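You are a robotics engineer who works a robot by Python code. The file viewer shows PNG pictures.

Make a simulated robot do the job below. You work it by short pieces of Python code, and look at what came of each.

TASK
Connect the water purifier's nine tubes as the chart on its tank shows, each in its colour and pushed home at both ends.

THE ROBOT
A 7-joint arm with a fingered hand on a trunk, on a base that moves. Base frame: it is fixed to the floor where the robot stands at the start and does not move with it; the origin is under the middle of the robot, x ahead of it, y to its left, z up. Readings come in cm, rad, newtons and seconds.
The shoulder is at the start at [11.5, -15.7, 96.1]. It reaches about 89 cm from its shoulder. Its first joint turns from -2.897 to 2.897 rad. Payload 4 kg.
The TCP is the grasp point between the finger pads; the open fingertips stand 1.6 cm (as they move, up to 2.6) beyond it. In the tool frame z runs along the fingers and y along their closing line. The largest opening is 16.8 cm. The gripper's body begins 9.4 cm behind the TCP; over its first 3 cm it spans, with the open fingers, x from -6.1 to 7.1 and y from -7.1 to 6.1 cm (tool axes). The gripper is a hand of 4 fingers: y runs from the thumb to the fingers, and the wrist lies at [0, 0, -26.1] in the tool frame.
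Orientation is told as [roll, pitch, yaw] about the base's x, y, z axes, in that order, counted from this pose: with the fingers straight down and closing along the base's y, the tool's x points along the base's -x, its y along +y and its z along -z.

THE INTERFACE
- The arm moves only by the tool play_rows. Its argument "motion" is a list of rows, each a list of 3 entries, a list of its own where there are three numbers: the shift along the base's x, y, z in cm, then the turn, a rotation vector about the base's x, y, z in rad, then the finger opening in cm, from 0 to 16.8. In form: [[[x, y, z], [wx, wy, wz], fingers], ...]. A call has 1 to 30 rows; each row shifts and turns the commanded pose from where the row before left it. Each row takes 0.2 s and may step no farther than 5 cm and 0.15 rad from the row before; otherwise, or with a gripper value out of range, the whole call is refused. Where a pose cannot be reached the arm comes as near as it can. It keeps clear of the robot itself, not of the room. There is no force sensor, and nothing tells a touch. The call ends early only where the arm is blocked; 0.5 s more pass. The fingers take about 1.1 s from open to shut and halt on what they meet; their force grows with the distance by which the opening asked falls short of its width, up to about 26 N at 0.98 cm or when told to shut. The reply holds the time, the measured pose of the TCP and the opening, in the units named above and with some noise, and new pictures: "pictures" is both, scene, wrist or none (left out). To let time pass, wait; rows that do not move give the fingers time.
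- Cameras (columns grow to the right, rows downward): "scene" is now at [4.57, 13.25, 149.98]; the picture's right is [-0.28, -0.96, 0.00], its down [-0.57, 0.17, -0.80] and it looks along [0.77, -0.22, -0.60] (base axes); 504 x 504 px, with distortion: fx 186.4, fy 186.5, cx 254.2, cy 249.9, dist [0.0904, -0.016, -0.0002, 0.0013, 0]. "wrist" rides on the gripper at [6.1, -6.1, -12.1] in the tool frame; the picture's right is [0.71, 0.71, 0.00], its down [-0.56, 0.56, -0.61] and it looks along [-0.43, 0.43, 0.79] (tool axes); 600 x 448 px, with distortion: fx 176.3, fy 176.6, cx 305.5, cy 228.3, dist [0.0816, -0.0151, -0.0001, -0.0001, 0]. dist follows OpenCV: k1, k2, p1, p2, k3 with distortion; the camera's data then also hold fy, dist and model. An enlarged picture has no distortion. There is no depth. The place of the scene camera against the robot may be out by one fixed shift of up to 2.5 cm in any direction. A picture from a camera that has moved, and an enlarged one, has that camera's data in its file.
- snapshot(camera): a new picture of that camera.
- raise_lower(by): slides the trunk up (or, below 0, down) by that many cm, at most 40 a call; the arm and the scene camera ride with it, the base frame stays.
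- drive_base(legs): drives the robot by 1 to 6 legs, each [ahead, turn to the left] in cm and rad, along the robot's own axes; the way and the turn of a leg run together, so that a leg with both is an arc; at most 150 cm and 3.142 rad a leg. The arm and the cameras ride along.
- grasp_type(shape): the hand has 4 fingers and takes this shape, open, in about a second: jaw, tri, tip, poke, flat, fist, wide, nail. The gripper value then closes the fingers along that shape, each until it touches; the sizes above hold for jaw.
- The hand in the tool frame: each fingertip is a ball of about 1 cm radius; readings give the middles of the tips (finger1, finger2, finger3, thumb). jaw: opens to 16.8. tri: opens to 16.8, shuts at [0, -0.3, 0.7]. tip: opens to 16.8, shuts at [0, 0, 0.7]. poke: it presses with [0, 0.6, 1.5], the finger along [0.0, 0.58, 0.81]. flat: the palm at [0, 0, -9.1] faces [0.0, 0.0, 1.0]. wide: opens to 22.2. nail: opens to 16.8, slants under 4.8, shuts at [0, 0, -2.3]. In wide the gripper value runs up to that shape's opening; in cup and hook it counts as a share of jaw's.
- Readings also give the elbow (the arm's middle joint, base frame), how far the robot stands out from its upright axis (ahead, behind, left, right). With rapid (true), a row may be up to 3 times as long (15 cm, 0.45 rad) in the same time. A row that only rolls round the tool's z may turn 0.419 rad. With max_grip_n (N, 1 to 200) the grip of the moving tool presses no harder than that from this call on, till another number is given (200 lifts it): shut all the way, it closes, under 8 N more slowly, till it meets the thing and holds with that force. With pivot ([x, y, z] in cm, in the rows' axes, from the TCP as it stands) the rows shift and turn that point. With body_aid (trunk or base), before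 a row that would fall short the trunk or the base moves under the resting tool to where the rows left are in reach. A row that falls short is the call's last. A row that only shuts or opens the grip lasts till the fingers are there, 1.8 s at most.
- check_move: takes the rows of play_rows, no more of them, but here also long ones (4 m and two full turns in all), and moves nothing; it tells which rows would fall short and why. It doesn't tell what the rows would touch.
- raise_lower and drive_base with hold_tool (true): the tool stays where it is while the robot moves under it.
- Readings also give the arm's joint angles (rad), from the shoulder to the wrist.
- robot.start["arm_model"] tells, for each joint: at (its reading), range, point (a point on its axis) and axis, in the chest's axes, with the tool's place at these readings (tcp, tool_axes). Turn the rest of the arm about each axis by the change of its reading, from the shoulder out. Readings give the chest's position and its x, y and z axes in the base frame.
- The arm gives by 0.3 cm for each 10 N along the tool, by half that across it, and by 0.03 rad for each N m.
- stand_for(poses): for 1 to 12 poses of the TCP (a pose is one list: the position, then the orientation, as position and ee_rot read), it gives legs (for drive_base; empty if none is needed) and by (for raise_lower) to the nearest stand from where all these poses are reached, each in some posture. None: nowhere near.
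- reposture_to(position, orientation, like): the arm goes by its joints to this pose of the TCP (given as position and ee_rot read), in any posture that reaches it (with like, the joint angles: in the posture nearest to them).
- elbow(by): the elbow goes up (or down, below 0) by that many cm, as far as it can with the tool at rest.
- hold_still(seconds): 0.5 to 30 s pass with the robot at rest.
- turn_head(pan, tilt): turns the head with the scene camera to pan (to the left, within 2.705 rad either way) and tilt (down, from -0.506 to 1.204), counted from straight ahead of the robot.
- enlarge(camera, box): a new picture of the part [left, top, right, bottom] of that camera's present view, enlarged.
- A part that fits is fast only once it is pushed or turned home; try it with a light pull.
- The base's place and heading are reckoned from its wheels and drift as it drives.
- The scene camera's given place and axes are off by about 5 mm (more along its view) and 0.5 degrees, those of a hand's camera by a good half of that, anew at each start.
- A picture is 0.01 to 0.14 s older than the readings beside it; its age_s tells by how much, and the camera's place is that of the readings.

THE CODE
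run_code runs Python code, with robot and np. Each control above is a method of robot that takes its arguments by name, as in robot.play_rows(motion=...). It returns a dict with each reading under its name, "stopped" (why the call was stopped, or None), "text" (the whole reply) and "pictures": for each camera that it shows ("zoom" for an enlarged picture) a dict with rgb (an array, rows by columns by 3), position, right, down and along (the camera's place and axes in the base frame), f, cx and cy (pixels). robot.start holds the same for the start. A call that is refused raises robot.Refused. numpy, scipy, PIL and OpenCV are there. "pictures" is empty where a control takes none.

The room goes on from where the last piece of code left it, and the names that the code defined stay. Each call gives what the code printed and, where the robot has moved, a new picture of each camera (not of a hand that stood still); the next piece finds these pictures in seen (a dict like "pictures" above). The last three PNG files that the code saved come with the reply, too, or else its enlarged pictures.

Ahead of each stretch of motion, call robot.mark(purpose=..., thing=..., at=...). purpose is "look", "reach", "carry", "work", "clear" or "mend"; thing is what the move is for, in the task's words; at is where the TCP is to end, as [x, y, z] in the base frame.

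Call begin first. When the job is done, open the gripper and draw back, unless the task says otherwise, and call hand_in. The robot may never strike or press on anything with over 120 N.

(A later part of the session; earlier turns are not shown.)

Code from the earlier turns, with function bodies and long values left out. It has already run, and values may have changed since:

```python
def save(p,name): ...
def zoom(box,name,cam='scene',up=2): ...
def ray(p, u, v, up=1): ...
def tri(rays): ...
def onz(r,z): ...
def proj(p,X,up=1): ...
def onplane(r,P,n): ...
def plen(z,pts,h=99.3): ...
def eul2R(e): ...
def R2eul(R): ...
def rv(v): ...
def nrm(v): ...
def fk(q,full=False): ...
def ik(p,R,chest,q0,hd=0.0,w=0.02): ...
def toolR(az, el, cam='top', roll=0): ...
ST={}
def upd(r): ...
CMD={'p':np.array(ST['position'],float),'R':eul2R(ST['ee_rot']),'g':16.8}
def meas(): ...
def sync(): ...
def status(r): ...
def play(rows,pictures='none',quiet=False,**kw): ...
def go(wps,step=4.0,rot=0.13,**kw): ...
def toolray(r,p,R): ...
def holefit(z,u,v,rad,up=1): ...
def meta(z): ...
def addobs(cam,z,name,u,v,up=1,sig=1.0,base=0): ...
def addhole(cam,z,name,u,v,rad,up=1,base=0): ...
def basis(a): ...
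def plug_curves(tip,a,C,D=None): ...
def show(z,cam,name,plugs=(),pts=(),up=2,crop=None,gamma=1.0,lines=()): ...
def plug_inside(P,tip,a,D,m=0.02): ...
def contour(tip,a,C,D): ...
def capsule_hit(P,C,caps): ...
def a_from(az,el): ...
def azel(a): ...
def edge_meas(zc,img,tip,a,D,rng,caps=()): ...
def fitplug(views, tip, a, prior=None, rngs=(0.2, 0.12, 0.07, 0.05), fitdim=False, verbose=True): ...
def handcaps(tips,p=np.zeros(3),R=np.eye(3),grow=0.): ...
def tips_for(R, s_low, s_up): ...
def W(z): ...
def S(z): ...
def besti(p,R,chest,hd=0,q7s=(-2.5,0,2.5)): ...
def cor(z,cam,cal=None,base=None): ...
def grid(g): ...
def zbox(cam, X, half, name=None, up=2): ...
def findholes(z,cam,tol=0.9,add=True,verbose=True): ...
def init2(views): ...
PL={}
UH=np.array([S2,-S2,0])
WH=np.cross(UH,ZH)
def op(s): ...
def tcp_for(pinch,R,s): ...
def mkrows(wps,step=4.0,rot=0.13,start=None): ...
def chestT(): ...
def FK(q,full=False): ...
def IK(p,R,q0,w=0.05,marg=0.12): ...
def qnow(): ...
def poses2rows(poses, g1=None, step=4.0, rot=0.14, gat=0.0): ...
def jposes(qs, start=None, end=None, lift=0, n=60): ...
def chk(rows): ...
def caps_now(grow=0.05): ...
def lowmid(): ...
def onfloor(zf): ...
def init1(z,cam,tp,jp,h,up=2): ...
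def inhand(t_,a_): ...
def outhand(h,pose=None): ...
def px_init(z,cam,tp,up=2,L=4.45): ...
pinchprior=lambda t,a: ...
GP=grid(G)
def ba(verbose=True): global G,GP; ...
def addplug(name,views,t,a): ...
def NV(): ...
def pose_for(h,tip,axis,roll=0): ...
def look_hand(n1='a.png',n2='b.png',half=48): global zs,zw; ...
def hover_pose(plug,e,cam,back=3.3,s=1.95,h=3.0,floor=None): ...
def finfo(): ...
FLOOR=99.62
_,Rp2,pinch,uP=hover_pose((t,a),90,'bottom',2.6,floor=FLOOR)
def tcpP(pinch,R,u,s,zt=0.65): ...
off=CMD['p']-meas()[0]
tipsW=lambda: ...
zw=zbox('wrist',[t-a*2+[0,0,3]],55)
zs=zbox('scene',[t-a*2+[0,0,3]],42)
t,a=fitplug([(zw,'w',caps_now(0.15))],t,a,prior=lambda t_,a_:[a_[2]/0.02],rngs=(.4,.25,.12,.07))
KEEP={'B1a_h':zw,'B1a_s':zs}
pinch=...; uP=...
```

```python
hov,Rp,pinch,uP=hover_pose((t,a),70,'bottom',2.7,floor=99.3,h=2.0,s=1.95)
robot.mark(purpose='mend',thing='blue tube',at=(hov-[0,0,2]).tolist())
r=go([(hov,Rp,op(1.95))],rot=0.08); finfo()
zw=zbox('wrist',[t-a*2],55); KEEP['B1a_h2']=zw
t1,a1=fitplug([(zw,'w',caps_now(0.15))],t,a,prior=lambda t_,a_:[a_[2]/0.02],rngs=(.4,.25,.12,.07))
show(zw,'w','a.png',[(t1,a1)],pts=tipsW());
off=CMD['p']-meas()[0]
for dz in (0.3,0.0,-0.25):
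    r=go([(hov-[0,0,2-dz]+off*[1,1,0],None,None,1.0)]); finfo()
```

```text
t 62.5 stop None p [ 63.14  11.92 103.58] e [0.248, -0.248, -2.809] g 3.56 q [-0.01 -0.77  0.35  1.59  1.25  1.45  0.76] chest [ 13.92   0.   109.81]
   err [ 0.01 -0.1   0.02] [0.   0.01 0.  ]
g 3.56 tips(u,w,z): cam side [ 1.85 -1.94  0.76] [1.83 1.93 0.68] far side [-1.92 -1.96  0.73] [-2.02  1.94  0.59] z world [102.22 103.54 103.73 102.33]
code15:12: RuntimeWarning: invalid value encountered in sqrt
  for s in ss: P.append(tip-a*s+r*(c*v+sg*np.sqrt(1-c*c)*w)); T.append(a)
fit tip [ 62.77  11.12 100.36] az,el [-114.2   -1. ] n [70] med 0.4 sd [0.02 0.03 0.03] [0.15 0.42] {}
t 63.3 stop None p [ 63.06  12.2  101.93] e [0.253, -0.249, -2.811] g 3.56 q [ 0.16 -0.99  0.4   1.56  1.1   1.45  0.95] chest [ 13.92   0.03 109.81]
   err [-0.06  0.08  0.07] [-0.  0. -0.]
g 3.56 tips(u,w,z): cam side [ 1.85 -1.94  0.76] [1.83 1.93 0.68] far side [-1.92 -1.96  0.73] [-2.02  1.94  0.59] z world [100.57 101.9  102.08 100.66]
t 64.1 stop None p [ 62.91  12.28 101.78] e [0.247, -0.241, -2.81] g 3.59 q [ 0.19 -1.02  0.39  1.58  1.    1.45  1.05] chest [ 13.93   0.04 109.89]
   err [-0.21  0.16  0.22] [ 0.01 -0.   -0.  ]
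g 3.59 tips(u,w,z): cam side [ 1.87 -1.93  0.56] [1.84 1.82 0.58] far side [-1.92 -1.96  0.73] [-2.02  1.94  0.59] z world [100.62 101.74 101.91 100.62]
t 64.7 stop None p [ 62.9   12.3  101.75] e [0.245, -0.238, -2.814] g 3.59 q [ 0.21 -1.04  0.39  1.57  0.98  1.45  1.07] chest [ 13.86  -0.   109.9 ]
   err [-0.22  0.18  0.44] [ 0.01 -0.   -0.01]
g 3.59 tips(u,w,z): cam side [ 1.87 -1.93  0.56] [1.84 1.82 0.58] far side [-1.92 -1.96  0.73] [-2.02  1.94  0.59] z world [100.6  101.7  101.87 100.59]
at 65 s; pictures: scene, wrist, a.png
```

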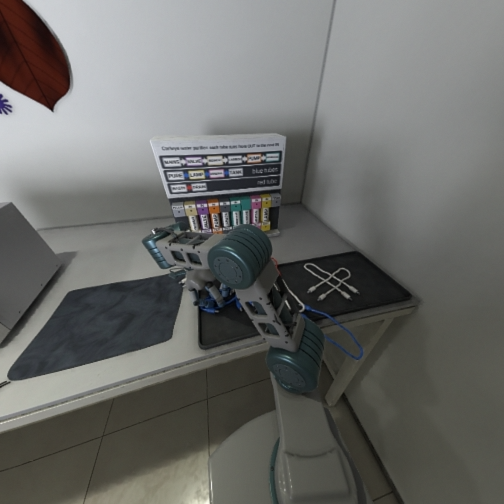

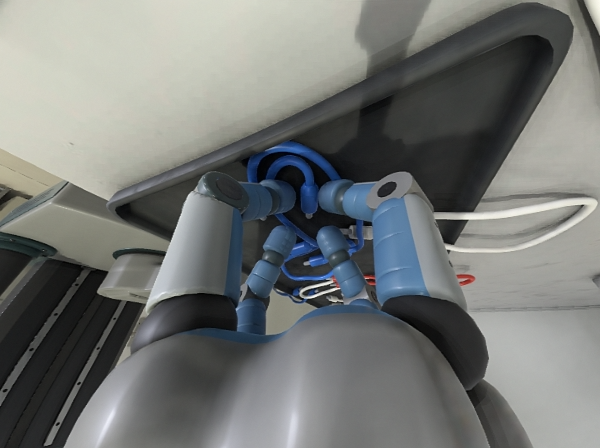

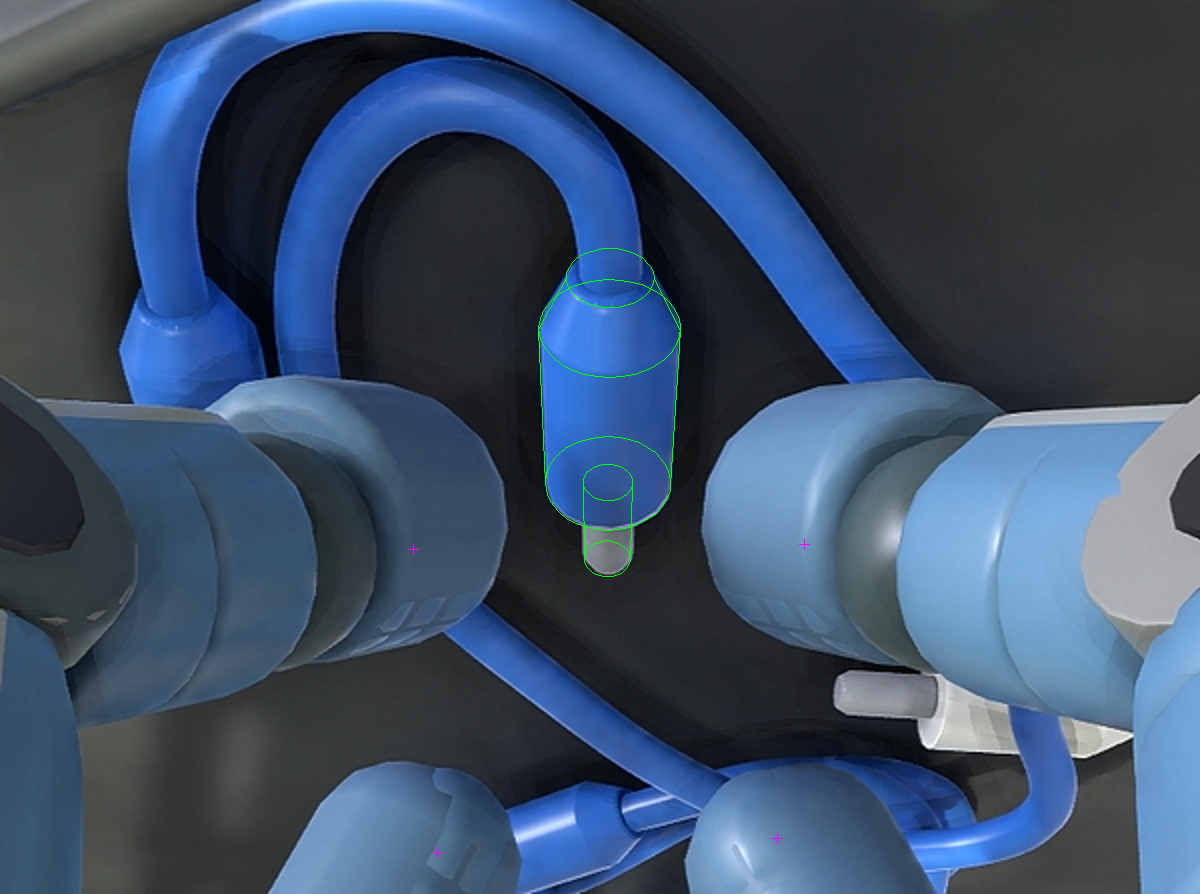

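```python
FLOOR=99.64
_,Rp,pinch,uP=hover_pose((t1,a1),70,'bottom',2.7,floor=FLOOR)
robot.mark(purpose='reach',thing='blue tube',at=tcpP(pinch,Rp,uP,1.6).tolist())
r=go([(tcpP(pinch,Rp,uP,1.8)+[0,0,0.03],Rp,3.0),(tcpP(pinch,Rp,uP,1.6),None,2.5),(tcpP(pinch,Rp,uP,1.5),None,2.0),(None,None,None)]); finfo()
zw=zbox('wrist',[t-a*2],55); show(zw,'w','a.png',[(t1,a1)],pts=tipsW());
robot.mark(purpose='carry',thing='blue tube',at=(CMD['p']+[0,0,3]).tolist())
r=go([(CMD['p']+[0,0,3],None,None,1.0)]); finfo()
zw=zbox('wrist',[t-a*2+[0,0,3]],55); show(zw,'w','b.png',[(t1+[0,0,3],a1)],pts=tipsW());
```

```text
t 65.6 stop None p [ 63.4   12.51 101.88] e [0.248, -0.244, -2.81] g 2.93 q [ 0.15 -0.97  0.4   1.57  1.03  1.44  1.02] chest [ 13.81   0.04 109.94]
   err [0.01 0.01 0.14] [ 0.  0. -0.]
g 2.93 tips(u,w,z): cam side [ 0.95 -0.99  0.03] [1.25 1.29 0.3 ] far side [-0.58 -0.65  0.  ] [-0.71  0.7   0.04] z world [101.53 102.08 102.09 101.18]
t 66.7 stop None p [ 63.43  12.56 104.86] e [0.246, -0.244, -2.81] g 2.94 q [-0.12 -0.64  0.34  1.59  1.29  1.44  0.69] chest [ 13.96  -0.02 110.72]
   err [0.04 0.06 0.12] [ 0.01  0.   -0.  ]
g 2.94 tips(u,w,z): cam side [ 0.97 -0.97  0.24] [1.25 1.29 0.3 ] far side [-0.58 -0.65  0.  ] [-0.71  0.7   0.04] z world [104.3  105.05 105.07 104.16]
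at 67 s; pictures: scene, wrist, a.png, b.png
```

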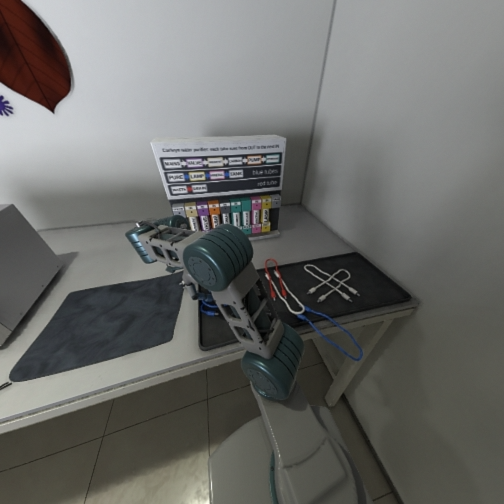

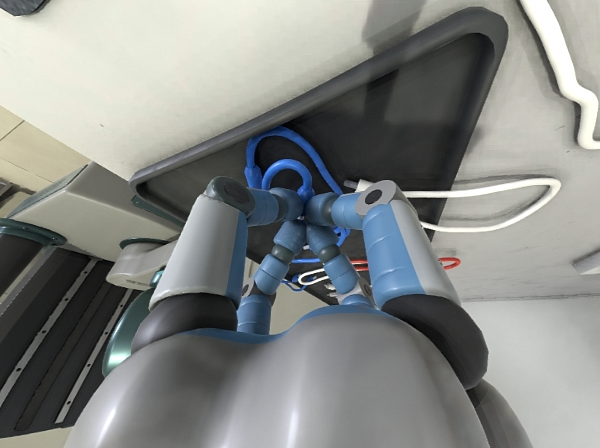

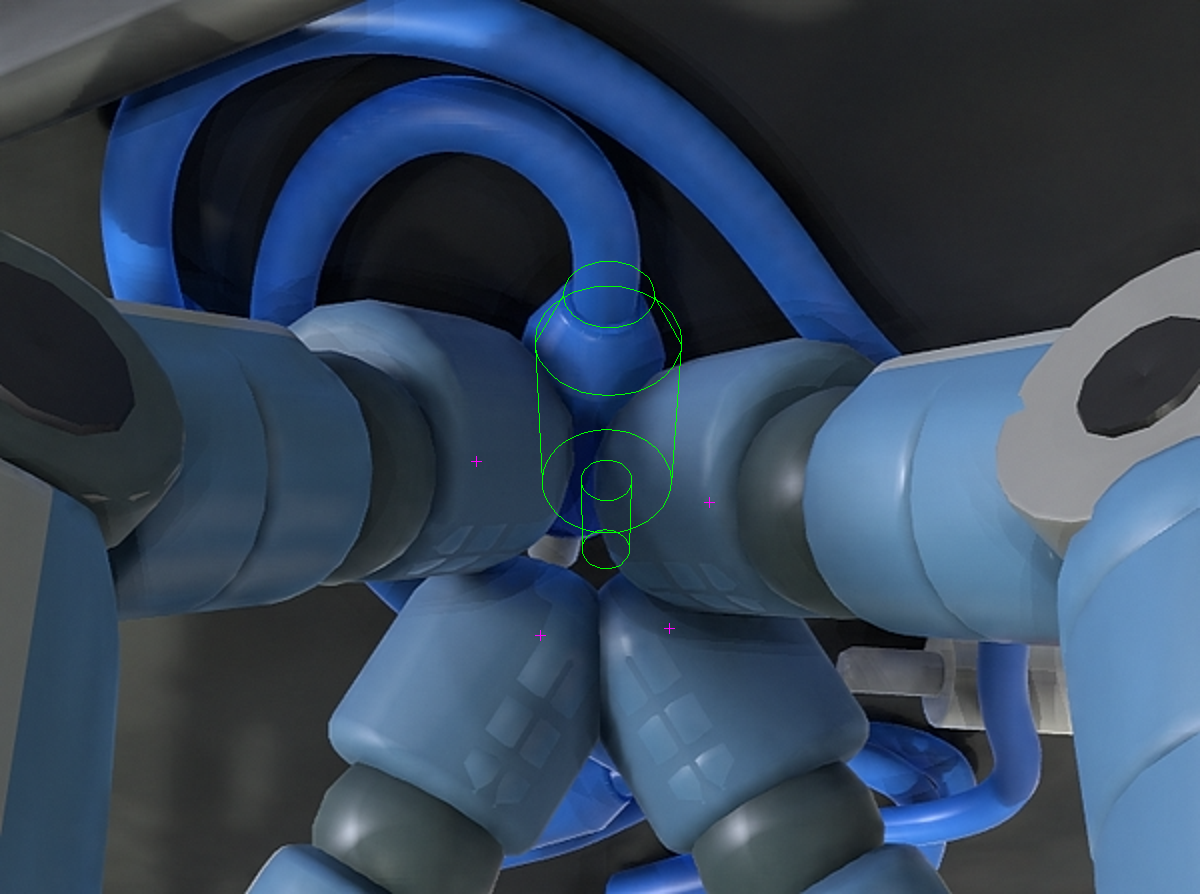

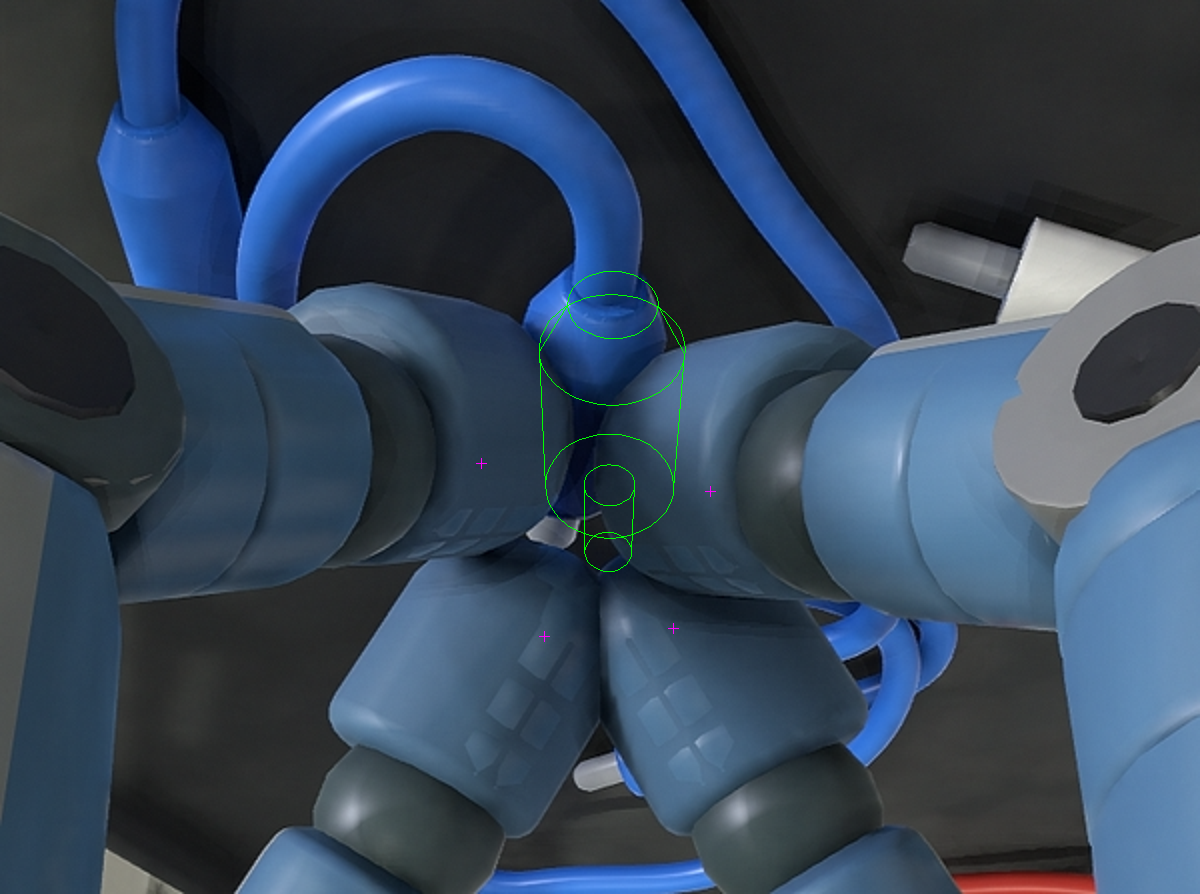

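```python
zw0=zw; pose0=meas()
hov2=np.array([68,6,116.]); R2=toolR(-85,80,'bottom')
q2,e=IK(hov2,R2,[0.4,-0.8,0.2,1.4,0.3,1.45,0.8]); print(q2,e)
q2=np.array([0.3,-0.72,0.15,1.4,0.75,1.45,0.55]); q1=qnow()+[0.03,0,-0.12,-0.12,-0.05,0.03,0]
ps=jposes([qnow(),q1,q2]); print(np.array([p for p,R in ps[::10]]),ps[-1][0])
rows=poses2rows(ps,step=2.5,rot=0.1); r=chk(rows)
if 'every' in r['text']:
    robot.mark(purpose='carry',thing='blue tube',at=ps[-1][0].tolist())
    r=play(rows); finfo()
    p,R=meas(); c=p+R@pose0[1].T@(t-a*2+[0,0,3]-pose0[0])
    zw=zbox('wrist',[c],55,'a.png'); zs=zbox('scene',[c-[0,0,3]],50,'b.png')
```

```text
[-0.49  0.17  0.15  1.39  1.45  1.4  -0.45] 2.25
[[ 63.39  12.5  104.74]
 [ 65.84  14.5  109.94]
 [ 67.25  13.66 111.54]
 [ 68.68  12.04 112.73]
 [ 70.11   9.7  113.63]
 [ 71.44   6.64 114.21]] [ 72.44   3.28 114.44]
9 rows: every row is in reach
t 69.2 stop None p [ 72.48   3.43 114.57] e [0.11, 0.083, -2.449] g 2.93 q [ 0.23 -0.61  0.12  1.44  0.68  1.45  0.58] chest [ 14.     0.03 110.65]
   err [0.04 0.15 0.13] [-0. -0.  0.]
g 2.93 tips(u,w,z): cam side [ 0.93 -0.96  0.08] [1.25 1.29 0.3 ] far side [-0.58 -0.65  0.  ] [-0.71  0.7   0.04] z world [114.6  114.67 114.45 114.07]
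at 70 s; pictures: scene, wrist, a.png, b.png
```

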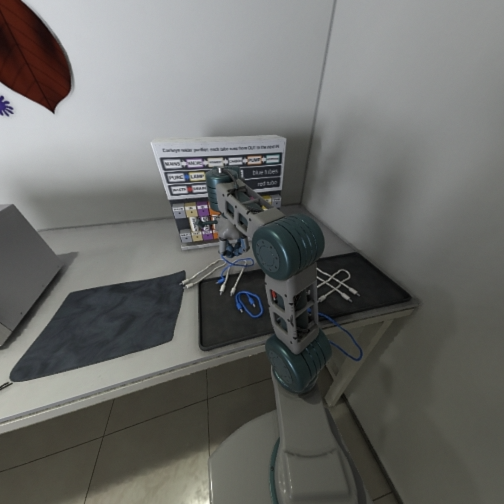

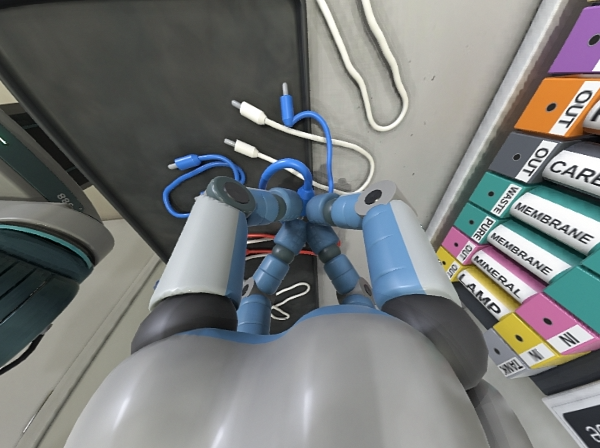

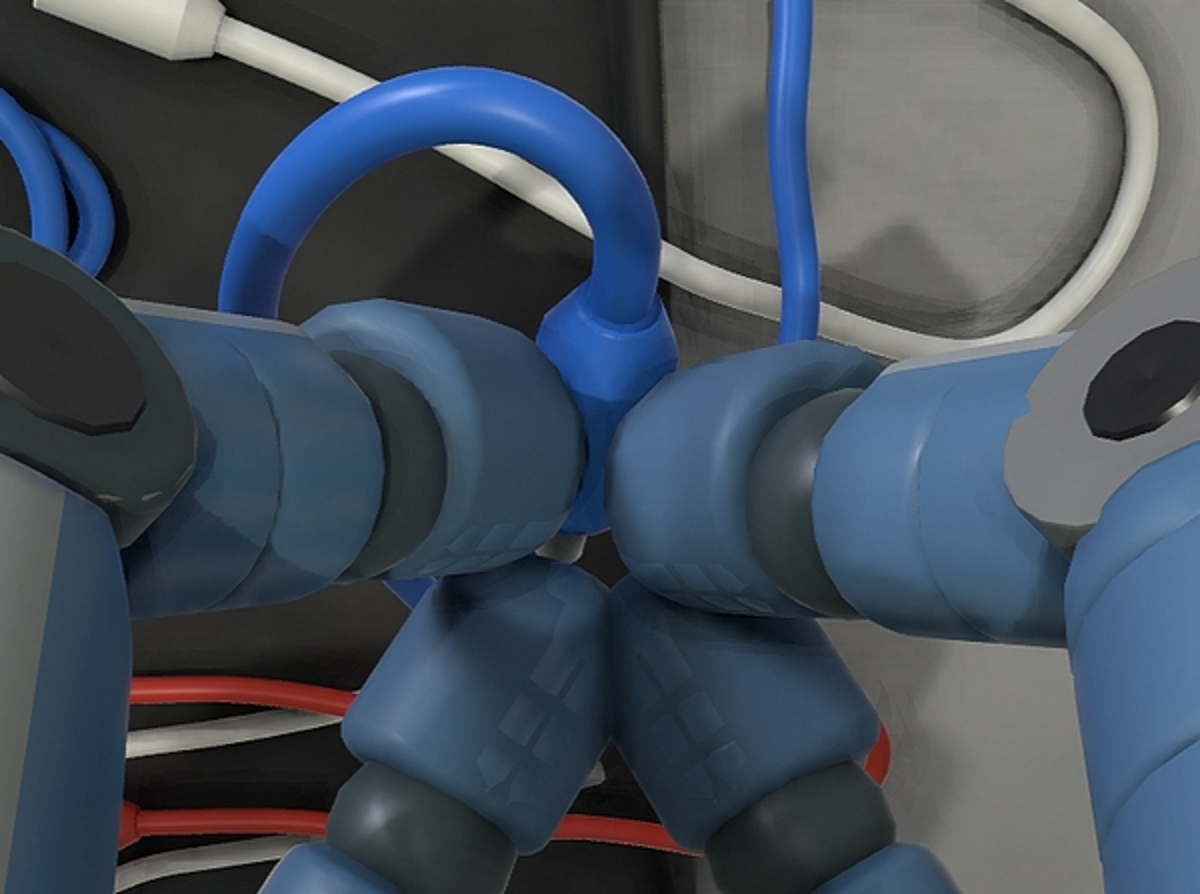

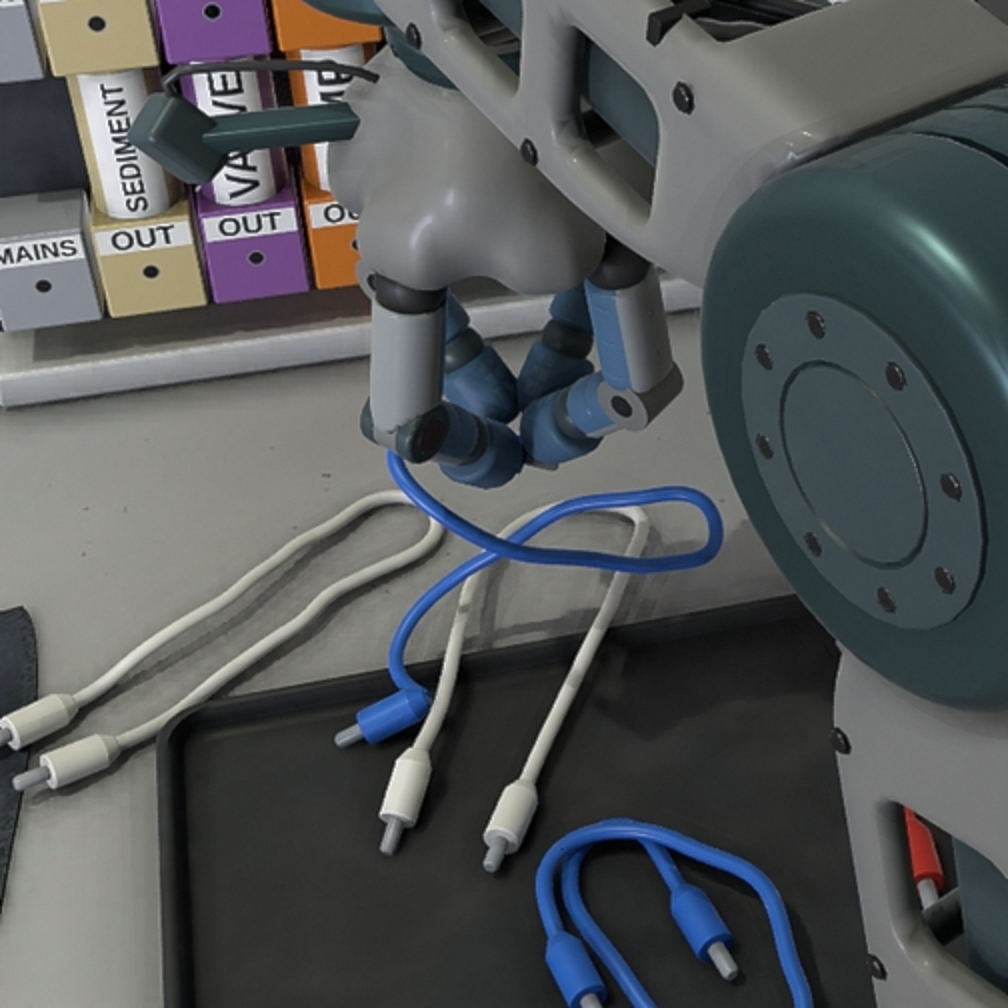

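```python
Rs=toolR(8,70,'bottom'); pst=np.array([86.0,-24,101.85])
qs,e=IK(pst,Rs,[1.0,-0.8,0.6,1.2,-0.3,1.0,-0.8]); print(qs,e)
qa,e=IK(np.array([76,-8,121.]),toolR(-50,80,'bottom'),[0.6,-0.6,0.3,1.0,0.3,1.5,-0.1]); print(qa,e)
qb,e=IK(np.array([84,-25,115.]),toolR(0,72,'bottom'),qs); print(qb,e)
q1=qnow()+[0.03,0.02,0,-0.22,-0.1,0.1,0]
ps=jposes([qnow(),q1,qa,qb,qs],end=(pst,Rs),n=120); print(np.array([p for p,R in ps[::10]]),ps[-1][0])
rows=poses2rows(ps,step=2.5,rot=0.1); r=chk(rows)
```

```text
[ 0.94 -0.65  0.74  1.01 -0.3   1.06 -0.93] 0.0
[ 0.17 -0.02  0.32  0.93 -0.54  1.79  0.45] 0.0
[ 0.6  -0.16  0.58  0.8  -0.65  1.39 -0.56] 1.13
[[ 72.44   3.28 114.44]
 [ 74.36   4.04 121.2 ]
 [ 74.88   3.33 123.33]
 [ 75.39   0.24 123.62]
 [ 75.51  -3.97 122.77]
 [ 75.58  -7.36 121.57]
 [ 76.5   -8.37 120.57]
 [ 78.47 -10.91 119.47]
 [ 80.75 -15.34 118.13]
 [ 82.65 -20.64 116.46]
 [ 83.9  -25.43 114.17]
 [ 85.65 -25.69 108.92]] [ 86.   -24.   101.85]
26 rows: every row is in reach
at 70 s; pictures: scene, wrist
```

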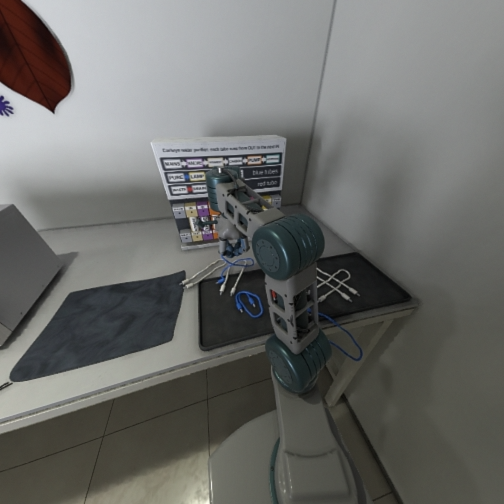

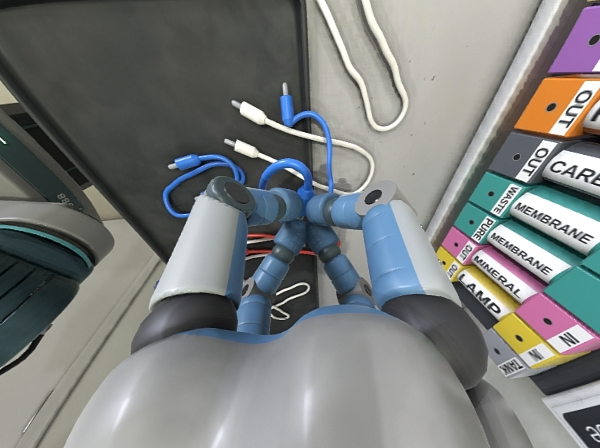

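```python
zc=CMD['p'][2]+np.cumsum([r_[0][2] for r_ in rows]); k=int(np.where(zc>109)[0][-1])+1; rest=rows[k:]
robot.mark(purpose='carry',thing='blue tube',at=pst.tolist())
r=play(rows[:k]); finfo()
p,R=meas()
zs=zbox('scene',[p-[0,0,4]],50,'b.png')
```

```text
t 74.7 stop None p [ 85.4  -25.79 109.  ] e [0.261, -0.267, -0.717] g 2.9 q [ 0.4   0.14  0.59  1.   -0.58  1.18 -0.85] chest [ 13.99  -0.   110.63]
   err [-0.22 -0.08 -0.02] [-0. -0.  0.]
g 2.9 tips(u,w,z): cam side [ 0.93 -0.96  0.08] [1.25 1.29 0.3 ] far side [-0.58 -0.65  0.  ] [-0.71  0.7   0.04] z world [108.58 109.2  109.23 108.28]
at 75 s; pictures: scene, wrist, b.png
```

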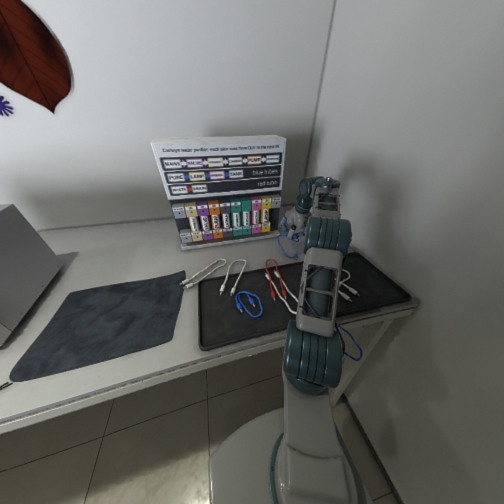

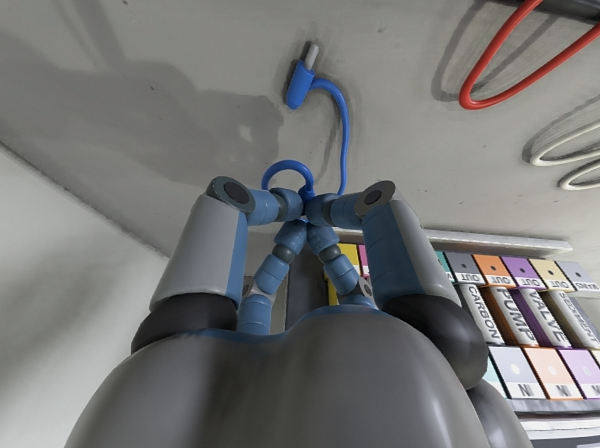

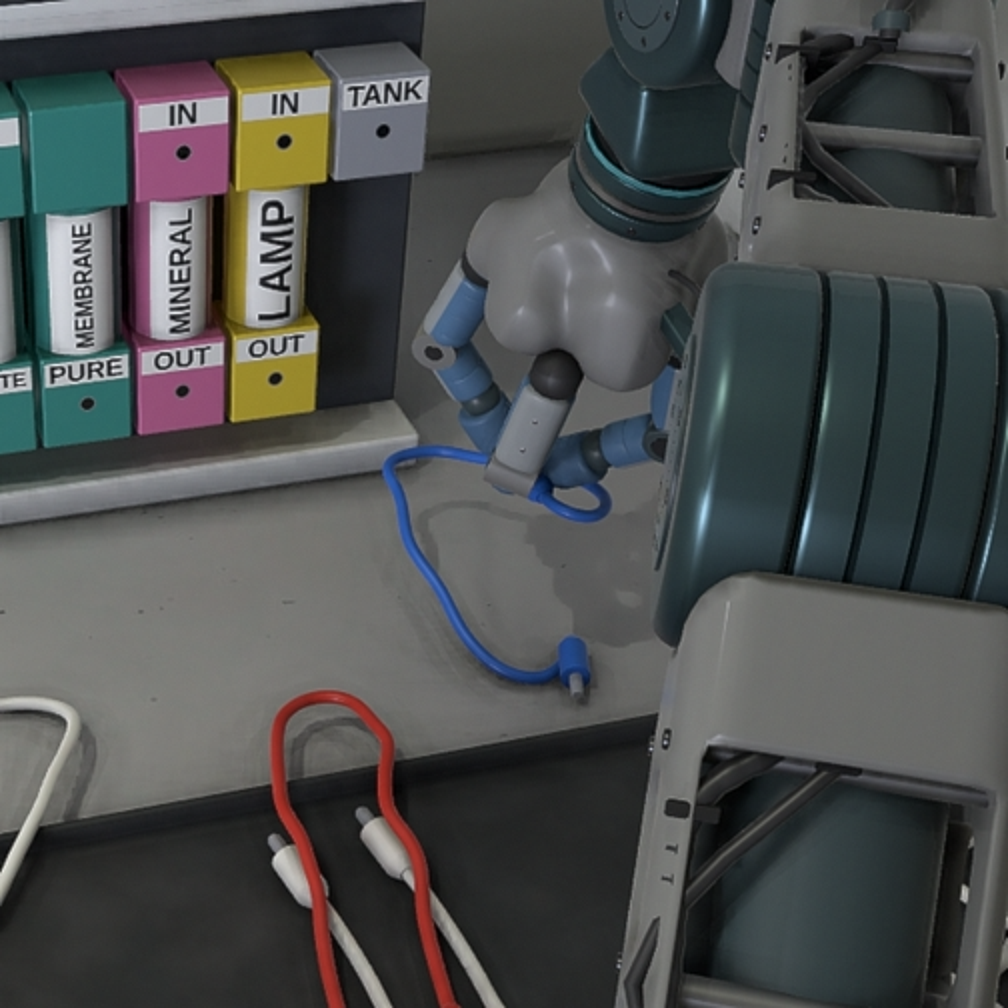

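```python
Rs=toolR(5,70,'bottom'); pst=np.array([89.0,-18.5,101.75])
robot.mark(purpose='carry',thing='blue tube',at=pst.tolist())
r=go([(pst+[-0.5,-1,2.5],Rs,None,2.5),(pst,None,None,1.0)]); finfo()
zs=zbox('scene',[pst-[0,0,1]],42,'b.png')
zw=zbox('wrist',[pst-[1.5,0,1.5]],80,'a.png')
```

```text
t 76.8 stop None p [ 88.93 -18.41 101.8 ] e [0.253, -0.243, -0.729] g 2.9 q [ 0.24  0.14  0.62  1.2  -0.29  0.99 -0.99] chest [ 13.99  -0.01 110.63]
   err [-0.07  0.09  0.05] [0. 0. 0.]
g 2.9 tips(u,w,z): cam side [ 0.93 -0.96  0.08] [1.25 1.29 0.3 ] far side [-0.58 -0.65  0.  ] [-0.71  0.7   0.04] z world [101.41 102.   102.01 101.09]
at 77 s; pictures: scene, wrist, b.png, a.png
```

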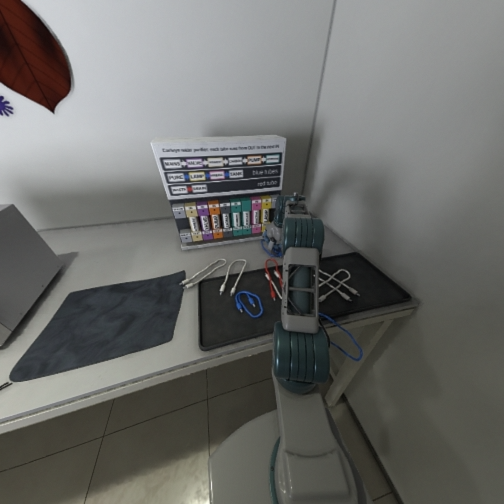

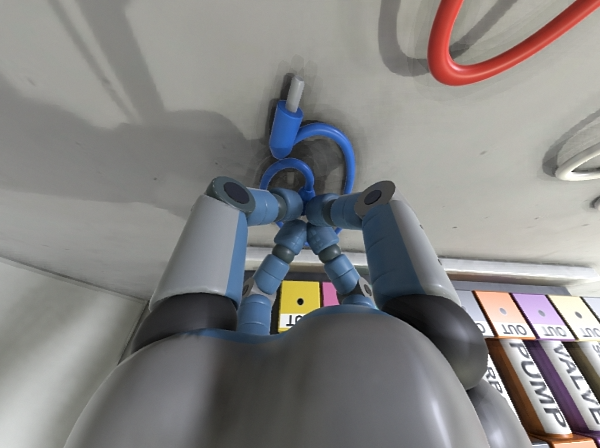

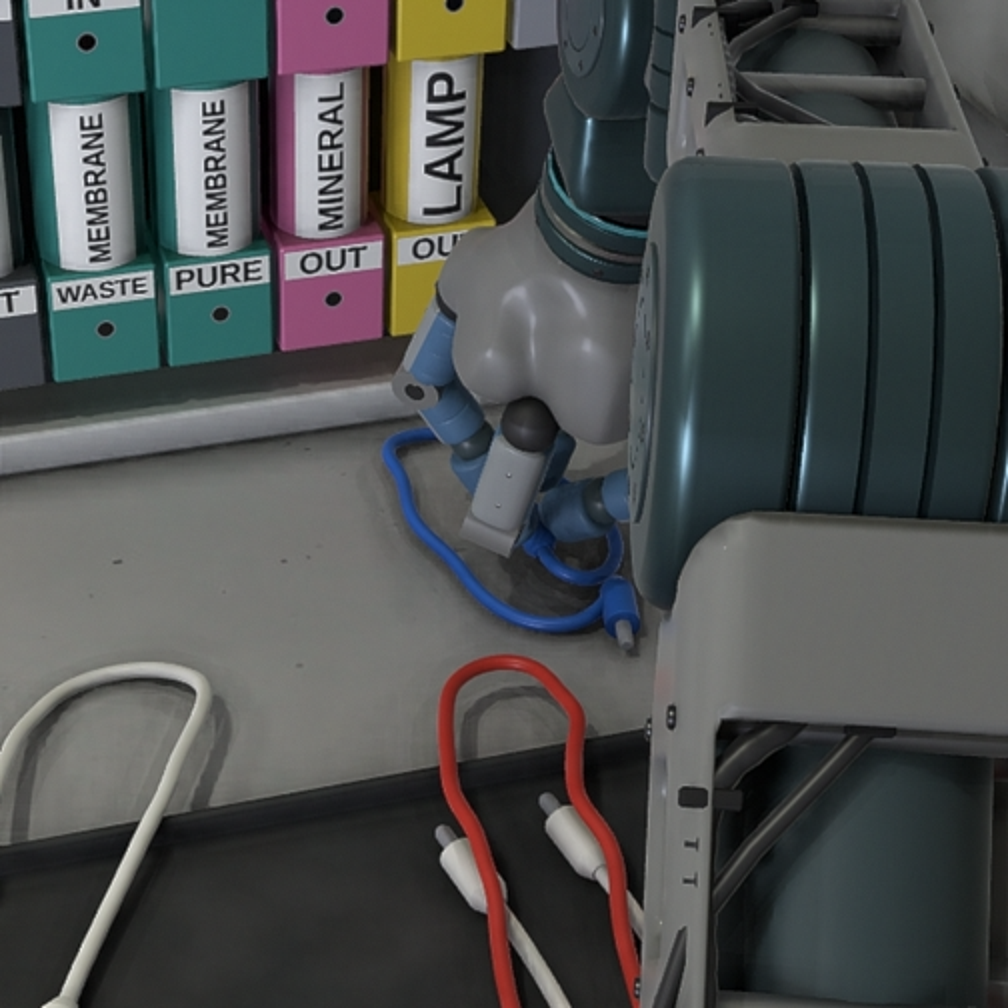

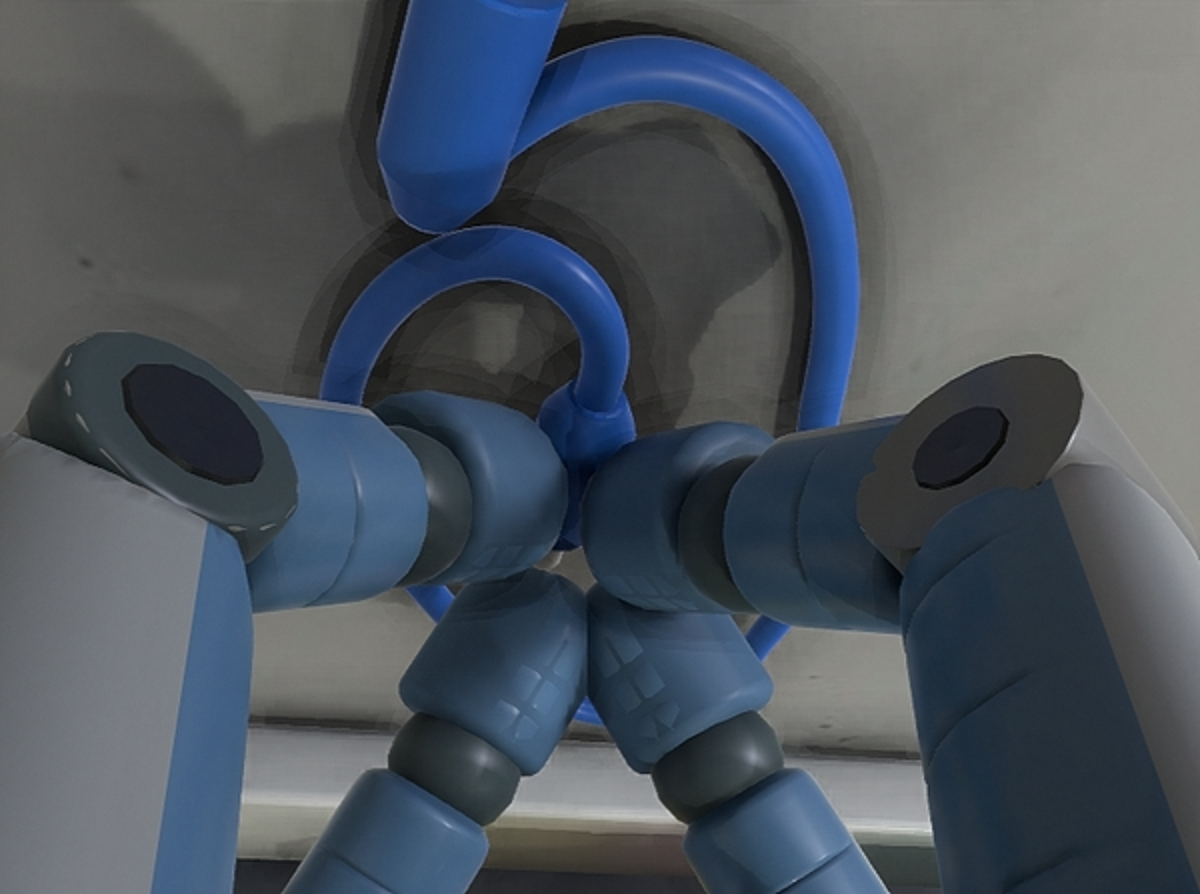

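```python
TABLE=99.35
guess=(np.array([90.6,-18.6,100.1]),a_from(np.radians(-3),0))
hov,Rp,pinch,uP=hover_pose(guess,43,'top',3.3,floor=TABLE,h=3.5,s=1.95)
robot.mark(purpose='clear',thing='blue tube',at=(CMD['p']+[0,0,4]).tolist())
r=go([(None,None,3.6),(None,None,None),(CMD['p']+[0,0,4],None,None,2)]); finfo()
zw=zbox('wrist',[guess[0]-guess[1]*2],70,'a.png'); zs=zbox('scene',[guess[0]-guess[1]*2],42,'b.png')
```

```text
t 78.6 stop None p [ 89.   -18.52 105.81] e [0.251, -0.245, -0.731] g 3.57 q [ 0.26  0.12  0.62  1.07 -0.36  1.11 -0.91] chest [ 13.99  -0.01 110.63]
   err [-0.   -0.02  0.06] [-0.  0. -0.]
g 3.57 tips(u,w,z): cam side [ 2.03 -2.    0.61] [1.87 1.87 0.68] far side [-1.83 -1.96  0.55] [-1.86  1.92  0.58] z world [104.54 105.92 105.9  104.53]
at 79 s; pictures: scene, wrist, a.png, b.png
```

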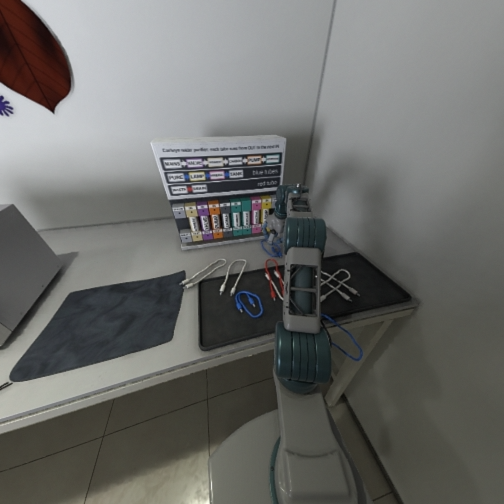

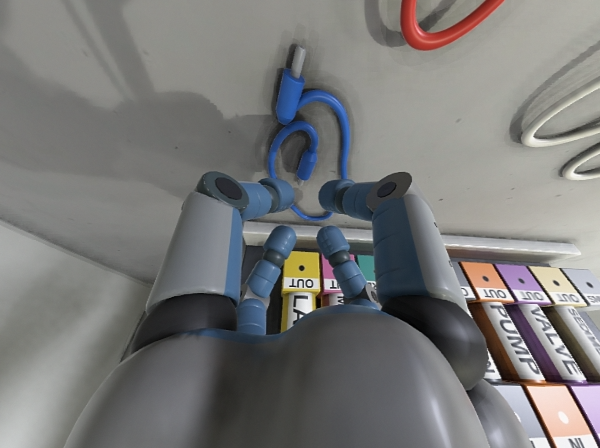

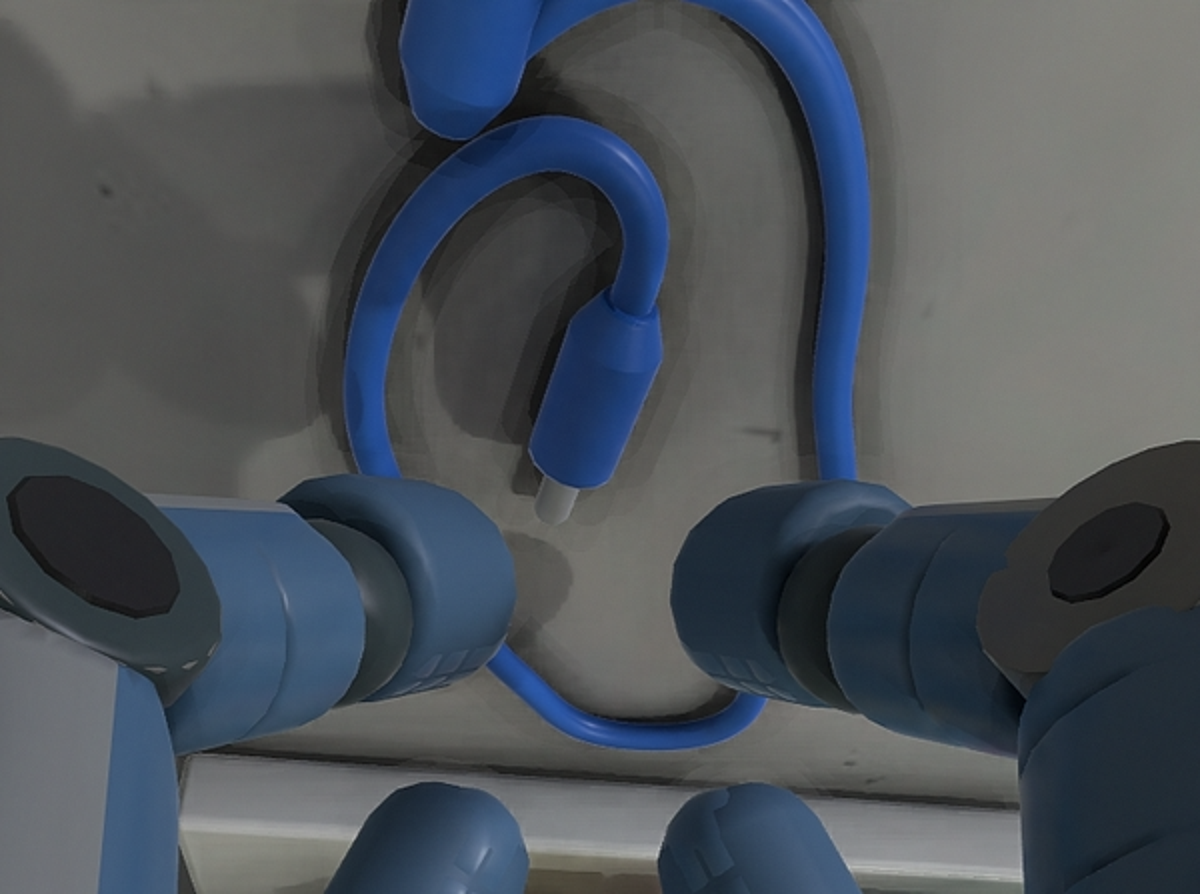

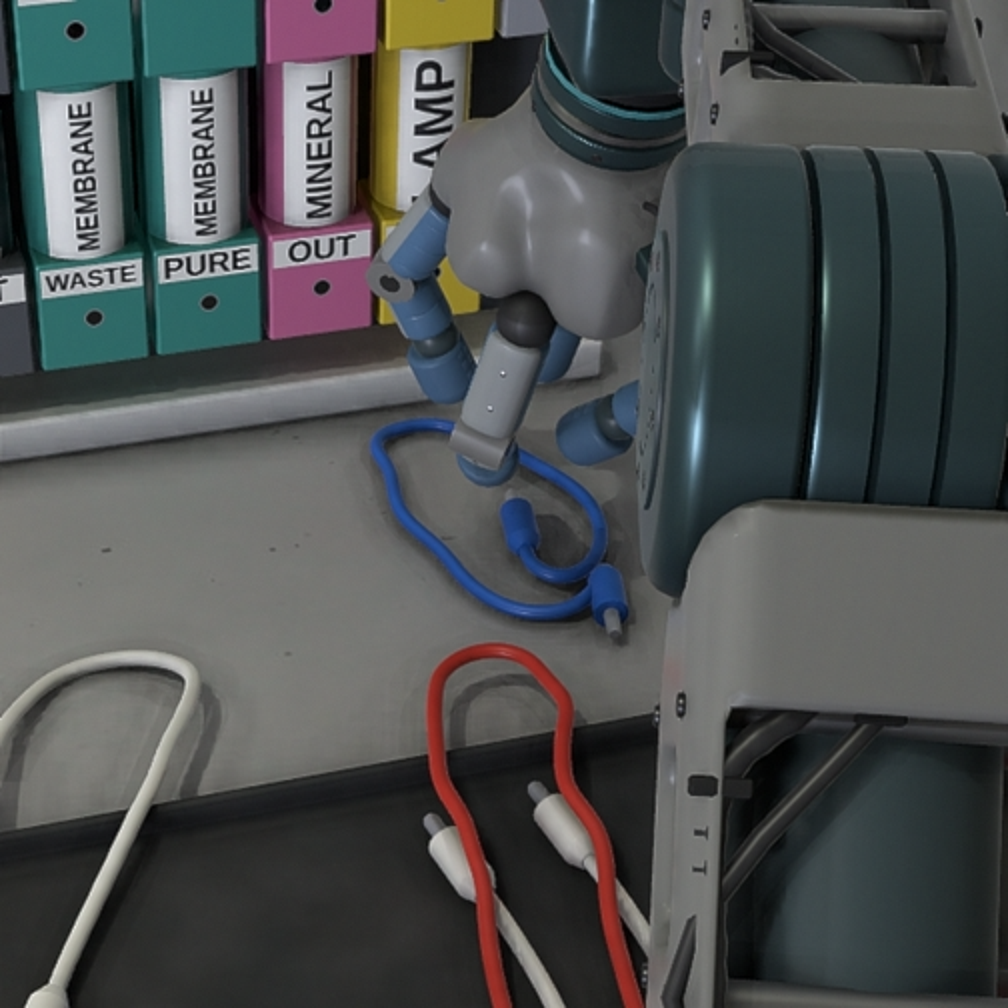

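```python
t,a=init2([(zw,'w',(551,515),(636,300)),(zs,'s',(511,493),(526,548))])
t,a=fitplug([(zw,'w',caps_now(0.15)),(zs,'s',caps_now(0.15))],t,a,prior=lambda t_,a_:[a_[2]/0.1])
addplug('B1a_st',[(zw,'w',caps_now(0.15)),(zs,'s',caps_now(0.15))],t,a)
zh=zbox('wrist',[GP['B4'],GP['B2'],GP['T4']],10); findholes(zh,'w')
zh=zbox('wrist',[GP['B8'],GP['B6']],10); findholes(zh,'w'); ba()
hov,Rp,pinch,uP=hover_pose((t,a),43,'top',3.3,floor=TABLE,h=3.0,s=1.95)
qh,e=IK(hov,Rp,[0.5,-0.3,0.5,1.5,0,0.3,2.5]); print(qh,e)
ps=jposes([qnow(),qh],end=(hov,Rp),lift=1.5); print(np.array([p for p,R in ps[::10]]))
rows=poses2rows(ps,rot=0.145); r=chk(rows)
```

```text
init (array([ 90.28, -19.2 , 100.  ]), [0.02, 0.02]) (array([ 86.17, -18.29, 100.19]), [0.01, 0.01]) 4.21
fit tip [ 90.35 -19.21  99.9 ] az,el [-11.9  -1.9] n [71, 68] med 0.3 sd [0.02 0.01 0.03] [0.23 0.54] {}
w holes(dy,dz,dia) {'B0': (0.3, -0.03, 0.7), 'B1': (0.23, -0.02, 0.7), 'B2': (0.2, -0.02, 0.68), 'B3': (0.15, -0.02, 0.7)}
w holes(dy,dz,dia) {'B8': (0.03, 0.01, 0.7)}
BA n 111 rms 0.24 s [-0.62 -1.53 -0.92] [0.11 0.07 0.3 ] w [-0.05 -0.07  0.03] [ 0.18 -0.01 -0.08] [0.04 0.09 0.14] 
 grid [100.261, 21.613, 106.217, -0.037] [0.07 0.05 0.15] bases {0: [0.001, 0.109, -0.002]}
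[ 0.56 -0.4   0.24  1.9   0.04  0.19  2.38] 0.0
[[ 89.   -18.5  105.75]
 [ 90.04 -17.76 106.28]
 [ 90.58 -17.39 106.62]
 [ 90.61 -17.36 106.64]
 [ 90.14 -17.62 106.32]
 [ 89.19 -18.12 105.76]]
24 rows: every row is in reach
at 79 s; pictures: scene, wrist, 173_zoom.png, 175_zoom.png
```

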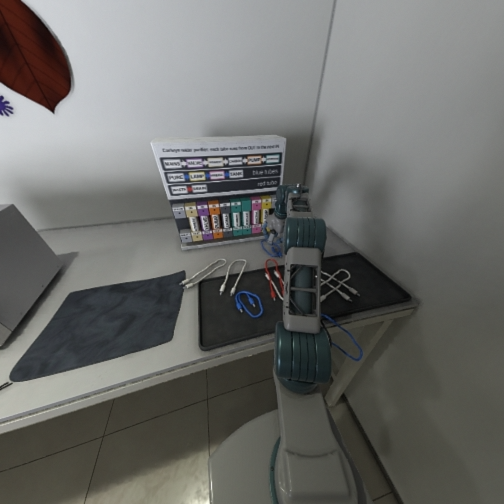

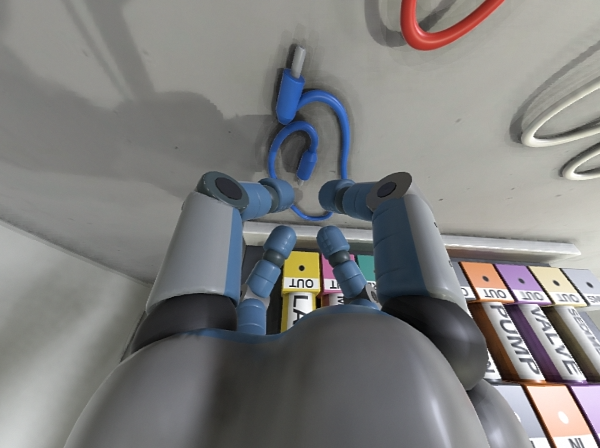

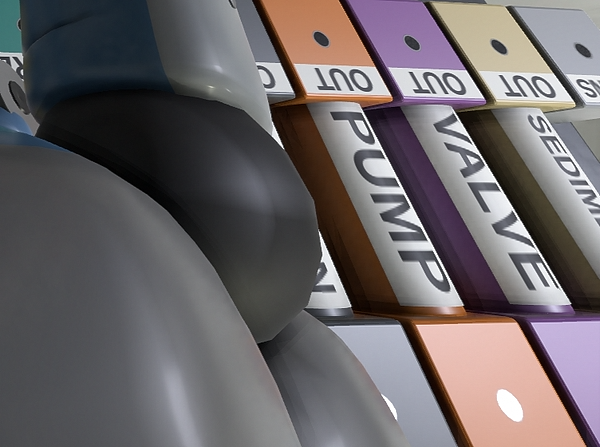

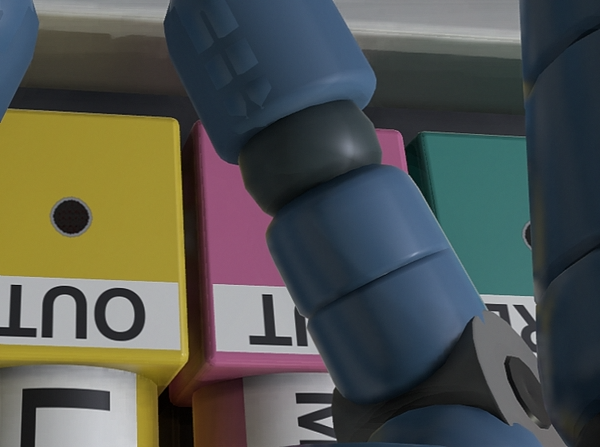

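```python
TABLE=99.3
robot.mark(purpose='reach',thing='blue tube',at=(hov-[0,0,3]).tolist())
r=play(rows); finfo()
zw=zbox('wrist',[t-a*2],60); zs=zbox('scene',[t-a*2],42)
t1,a1=fitplug([(zw,'w',caps_now(0.15))],t,a,prior=lambda t_,a_:[(a_[2]-a[2])/0.02],rngs=(.4,.25,.12,.07))
show(zw,'w','a.png',[(t1,a1)],pts=tipsW()); show(zs,'s','b.png',[(t1,a1)],pts=tipsW(),up=3,crop=[100,100,420,420]);
zh=zbox('wrist',[GP['B8'],GP['B5']],15); findholes(zh,'w');
```

```text
t 83.8 stop None p [ 87.95 -18.76 105.24] e [-0.653, 0.539, 1.958] g 3.57 q [-0.05  0.54  0.26  1.87 -0.21  0.21  2.21] chest [ 13.95  -0.05 110.62]
   err [-0.01 -0.05  0.04] [ 0.01 -0.   -0.  ]
g 3.57 tips(u,w,z): cam side [ 2.03 -2.    0.61] [1.87 1.87 0.68] far side [-1.83 -1.96  0.55] [-1.86  1.92  0.58] z world [106.3  103.51 103.5  106.16]
fit tip [ 90.5  -19.1   99.85] az,el [-12.7  -1.6] n [70] med 0.32 sd [0.02 0.01 0.08] [0.22 0.89] {}
w holes(dy,dz,dia) {'B5': (0.12, 0.1, 0.68), 'B6': (0.13, 0.1, 0.69), 'B7': (0.13, 0.09, 0.69), 'B8': (0.15, 0.1, 0.69)}
at 84 s; pictures: scene, wrist, a.png, b.png
```

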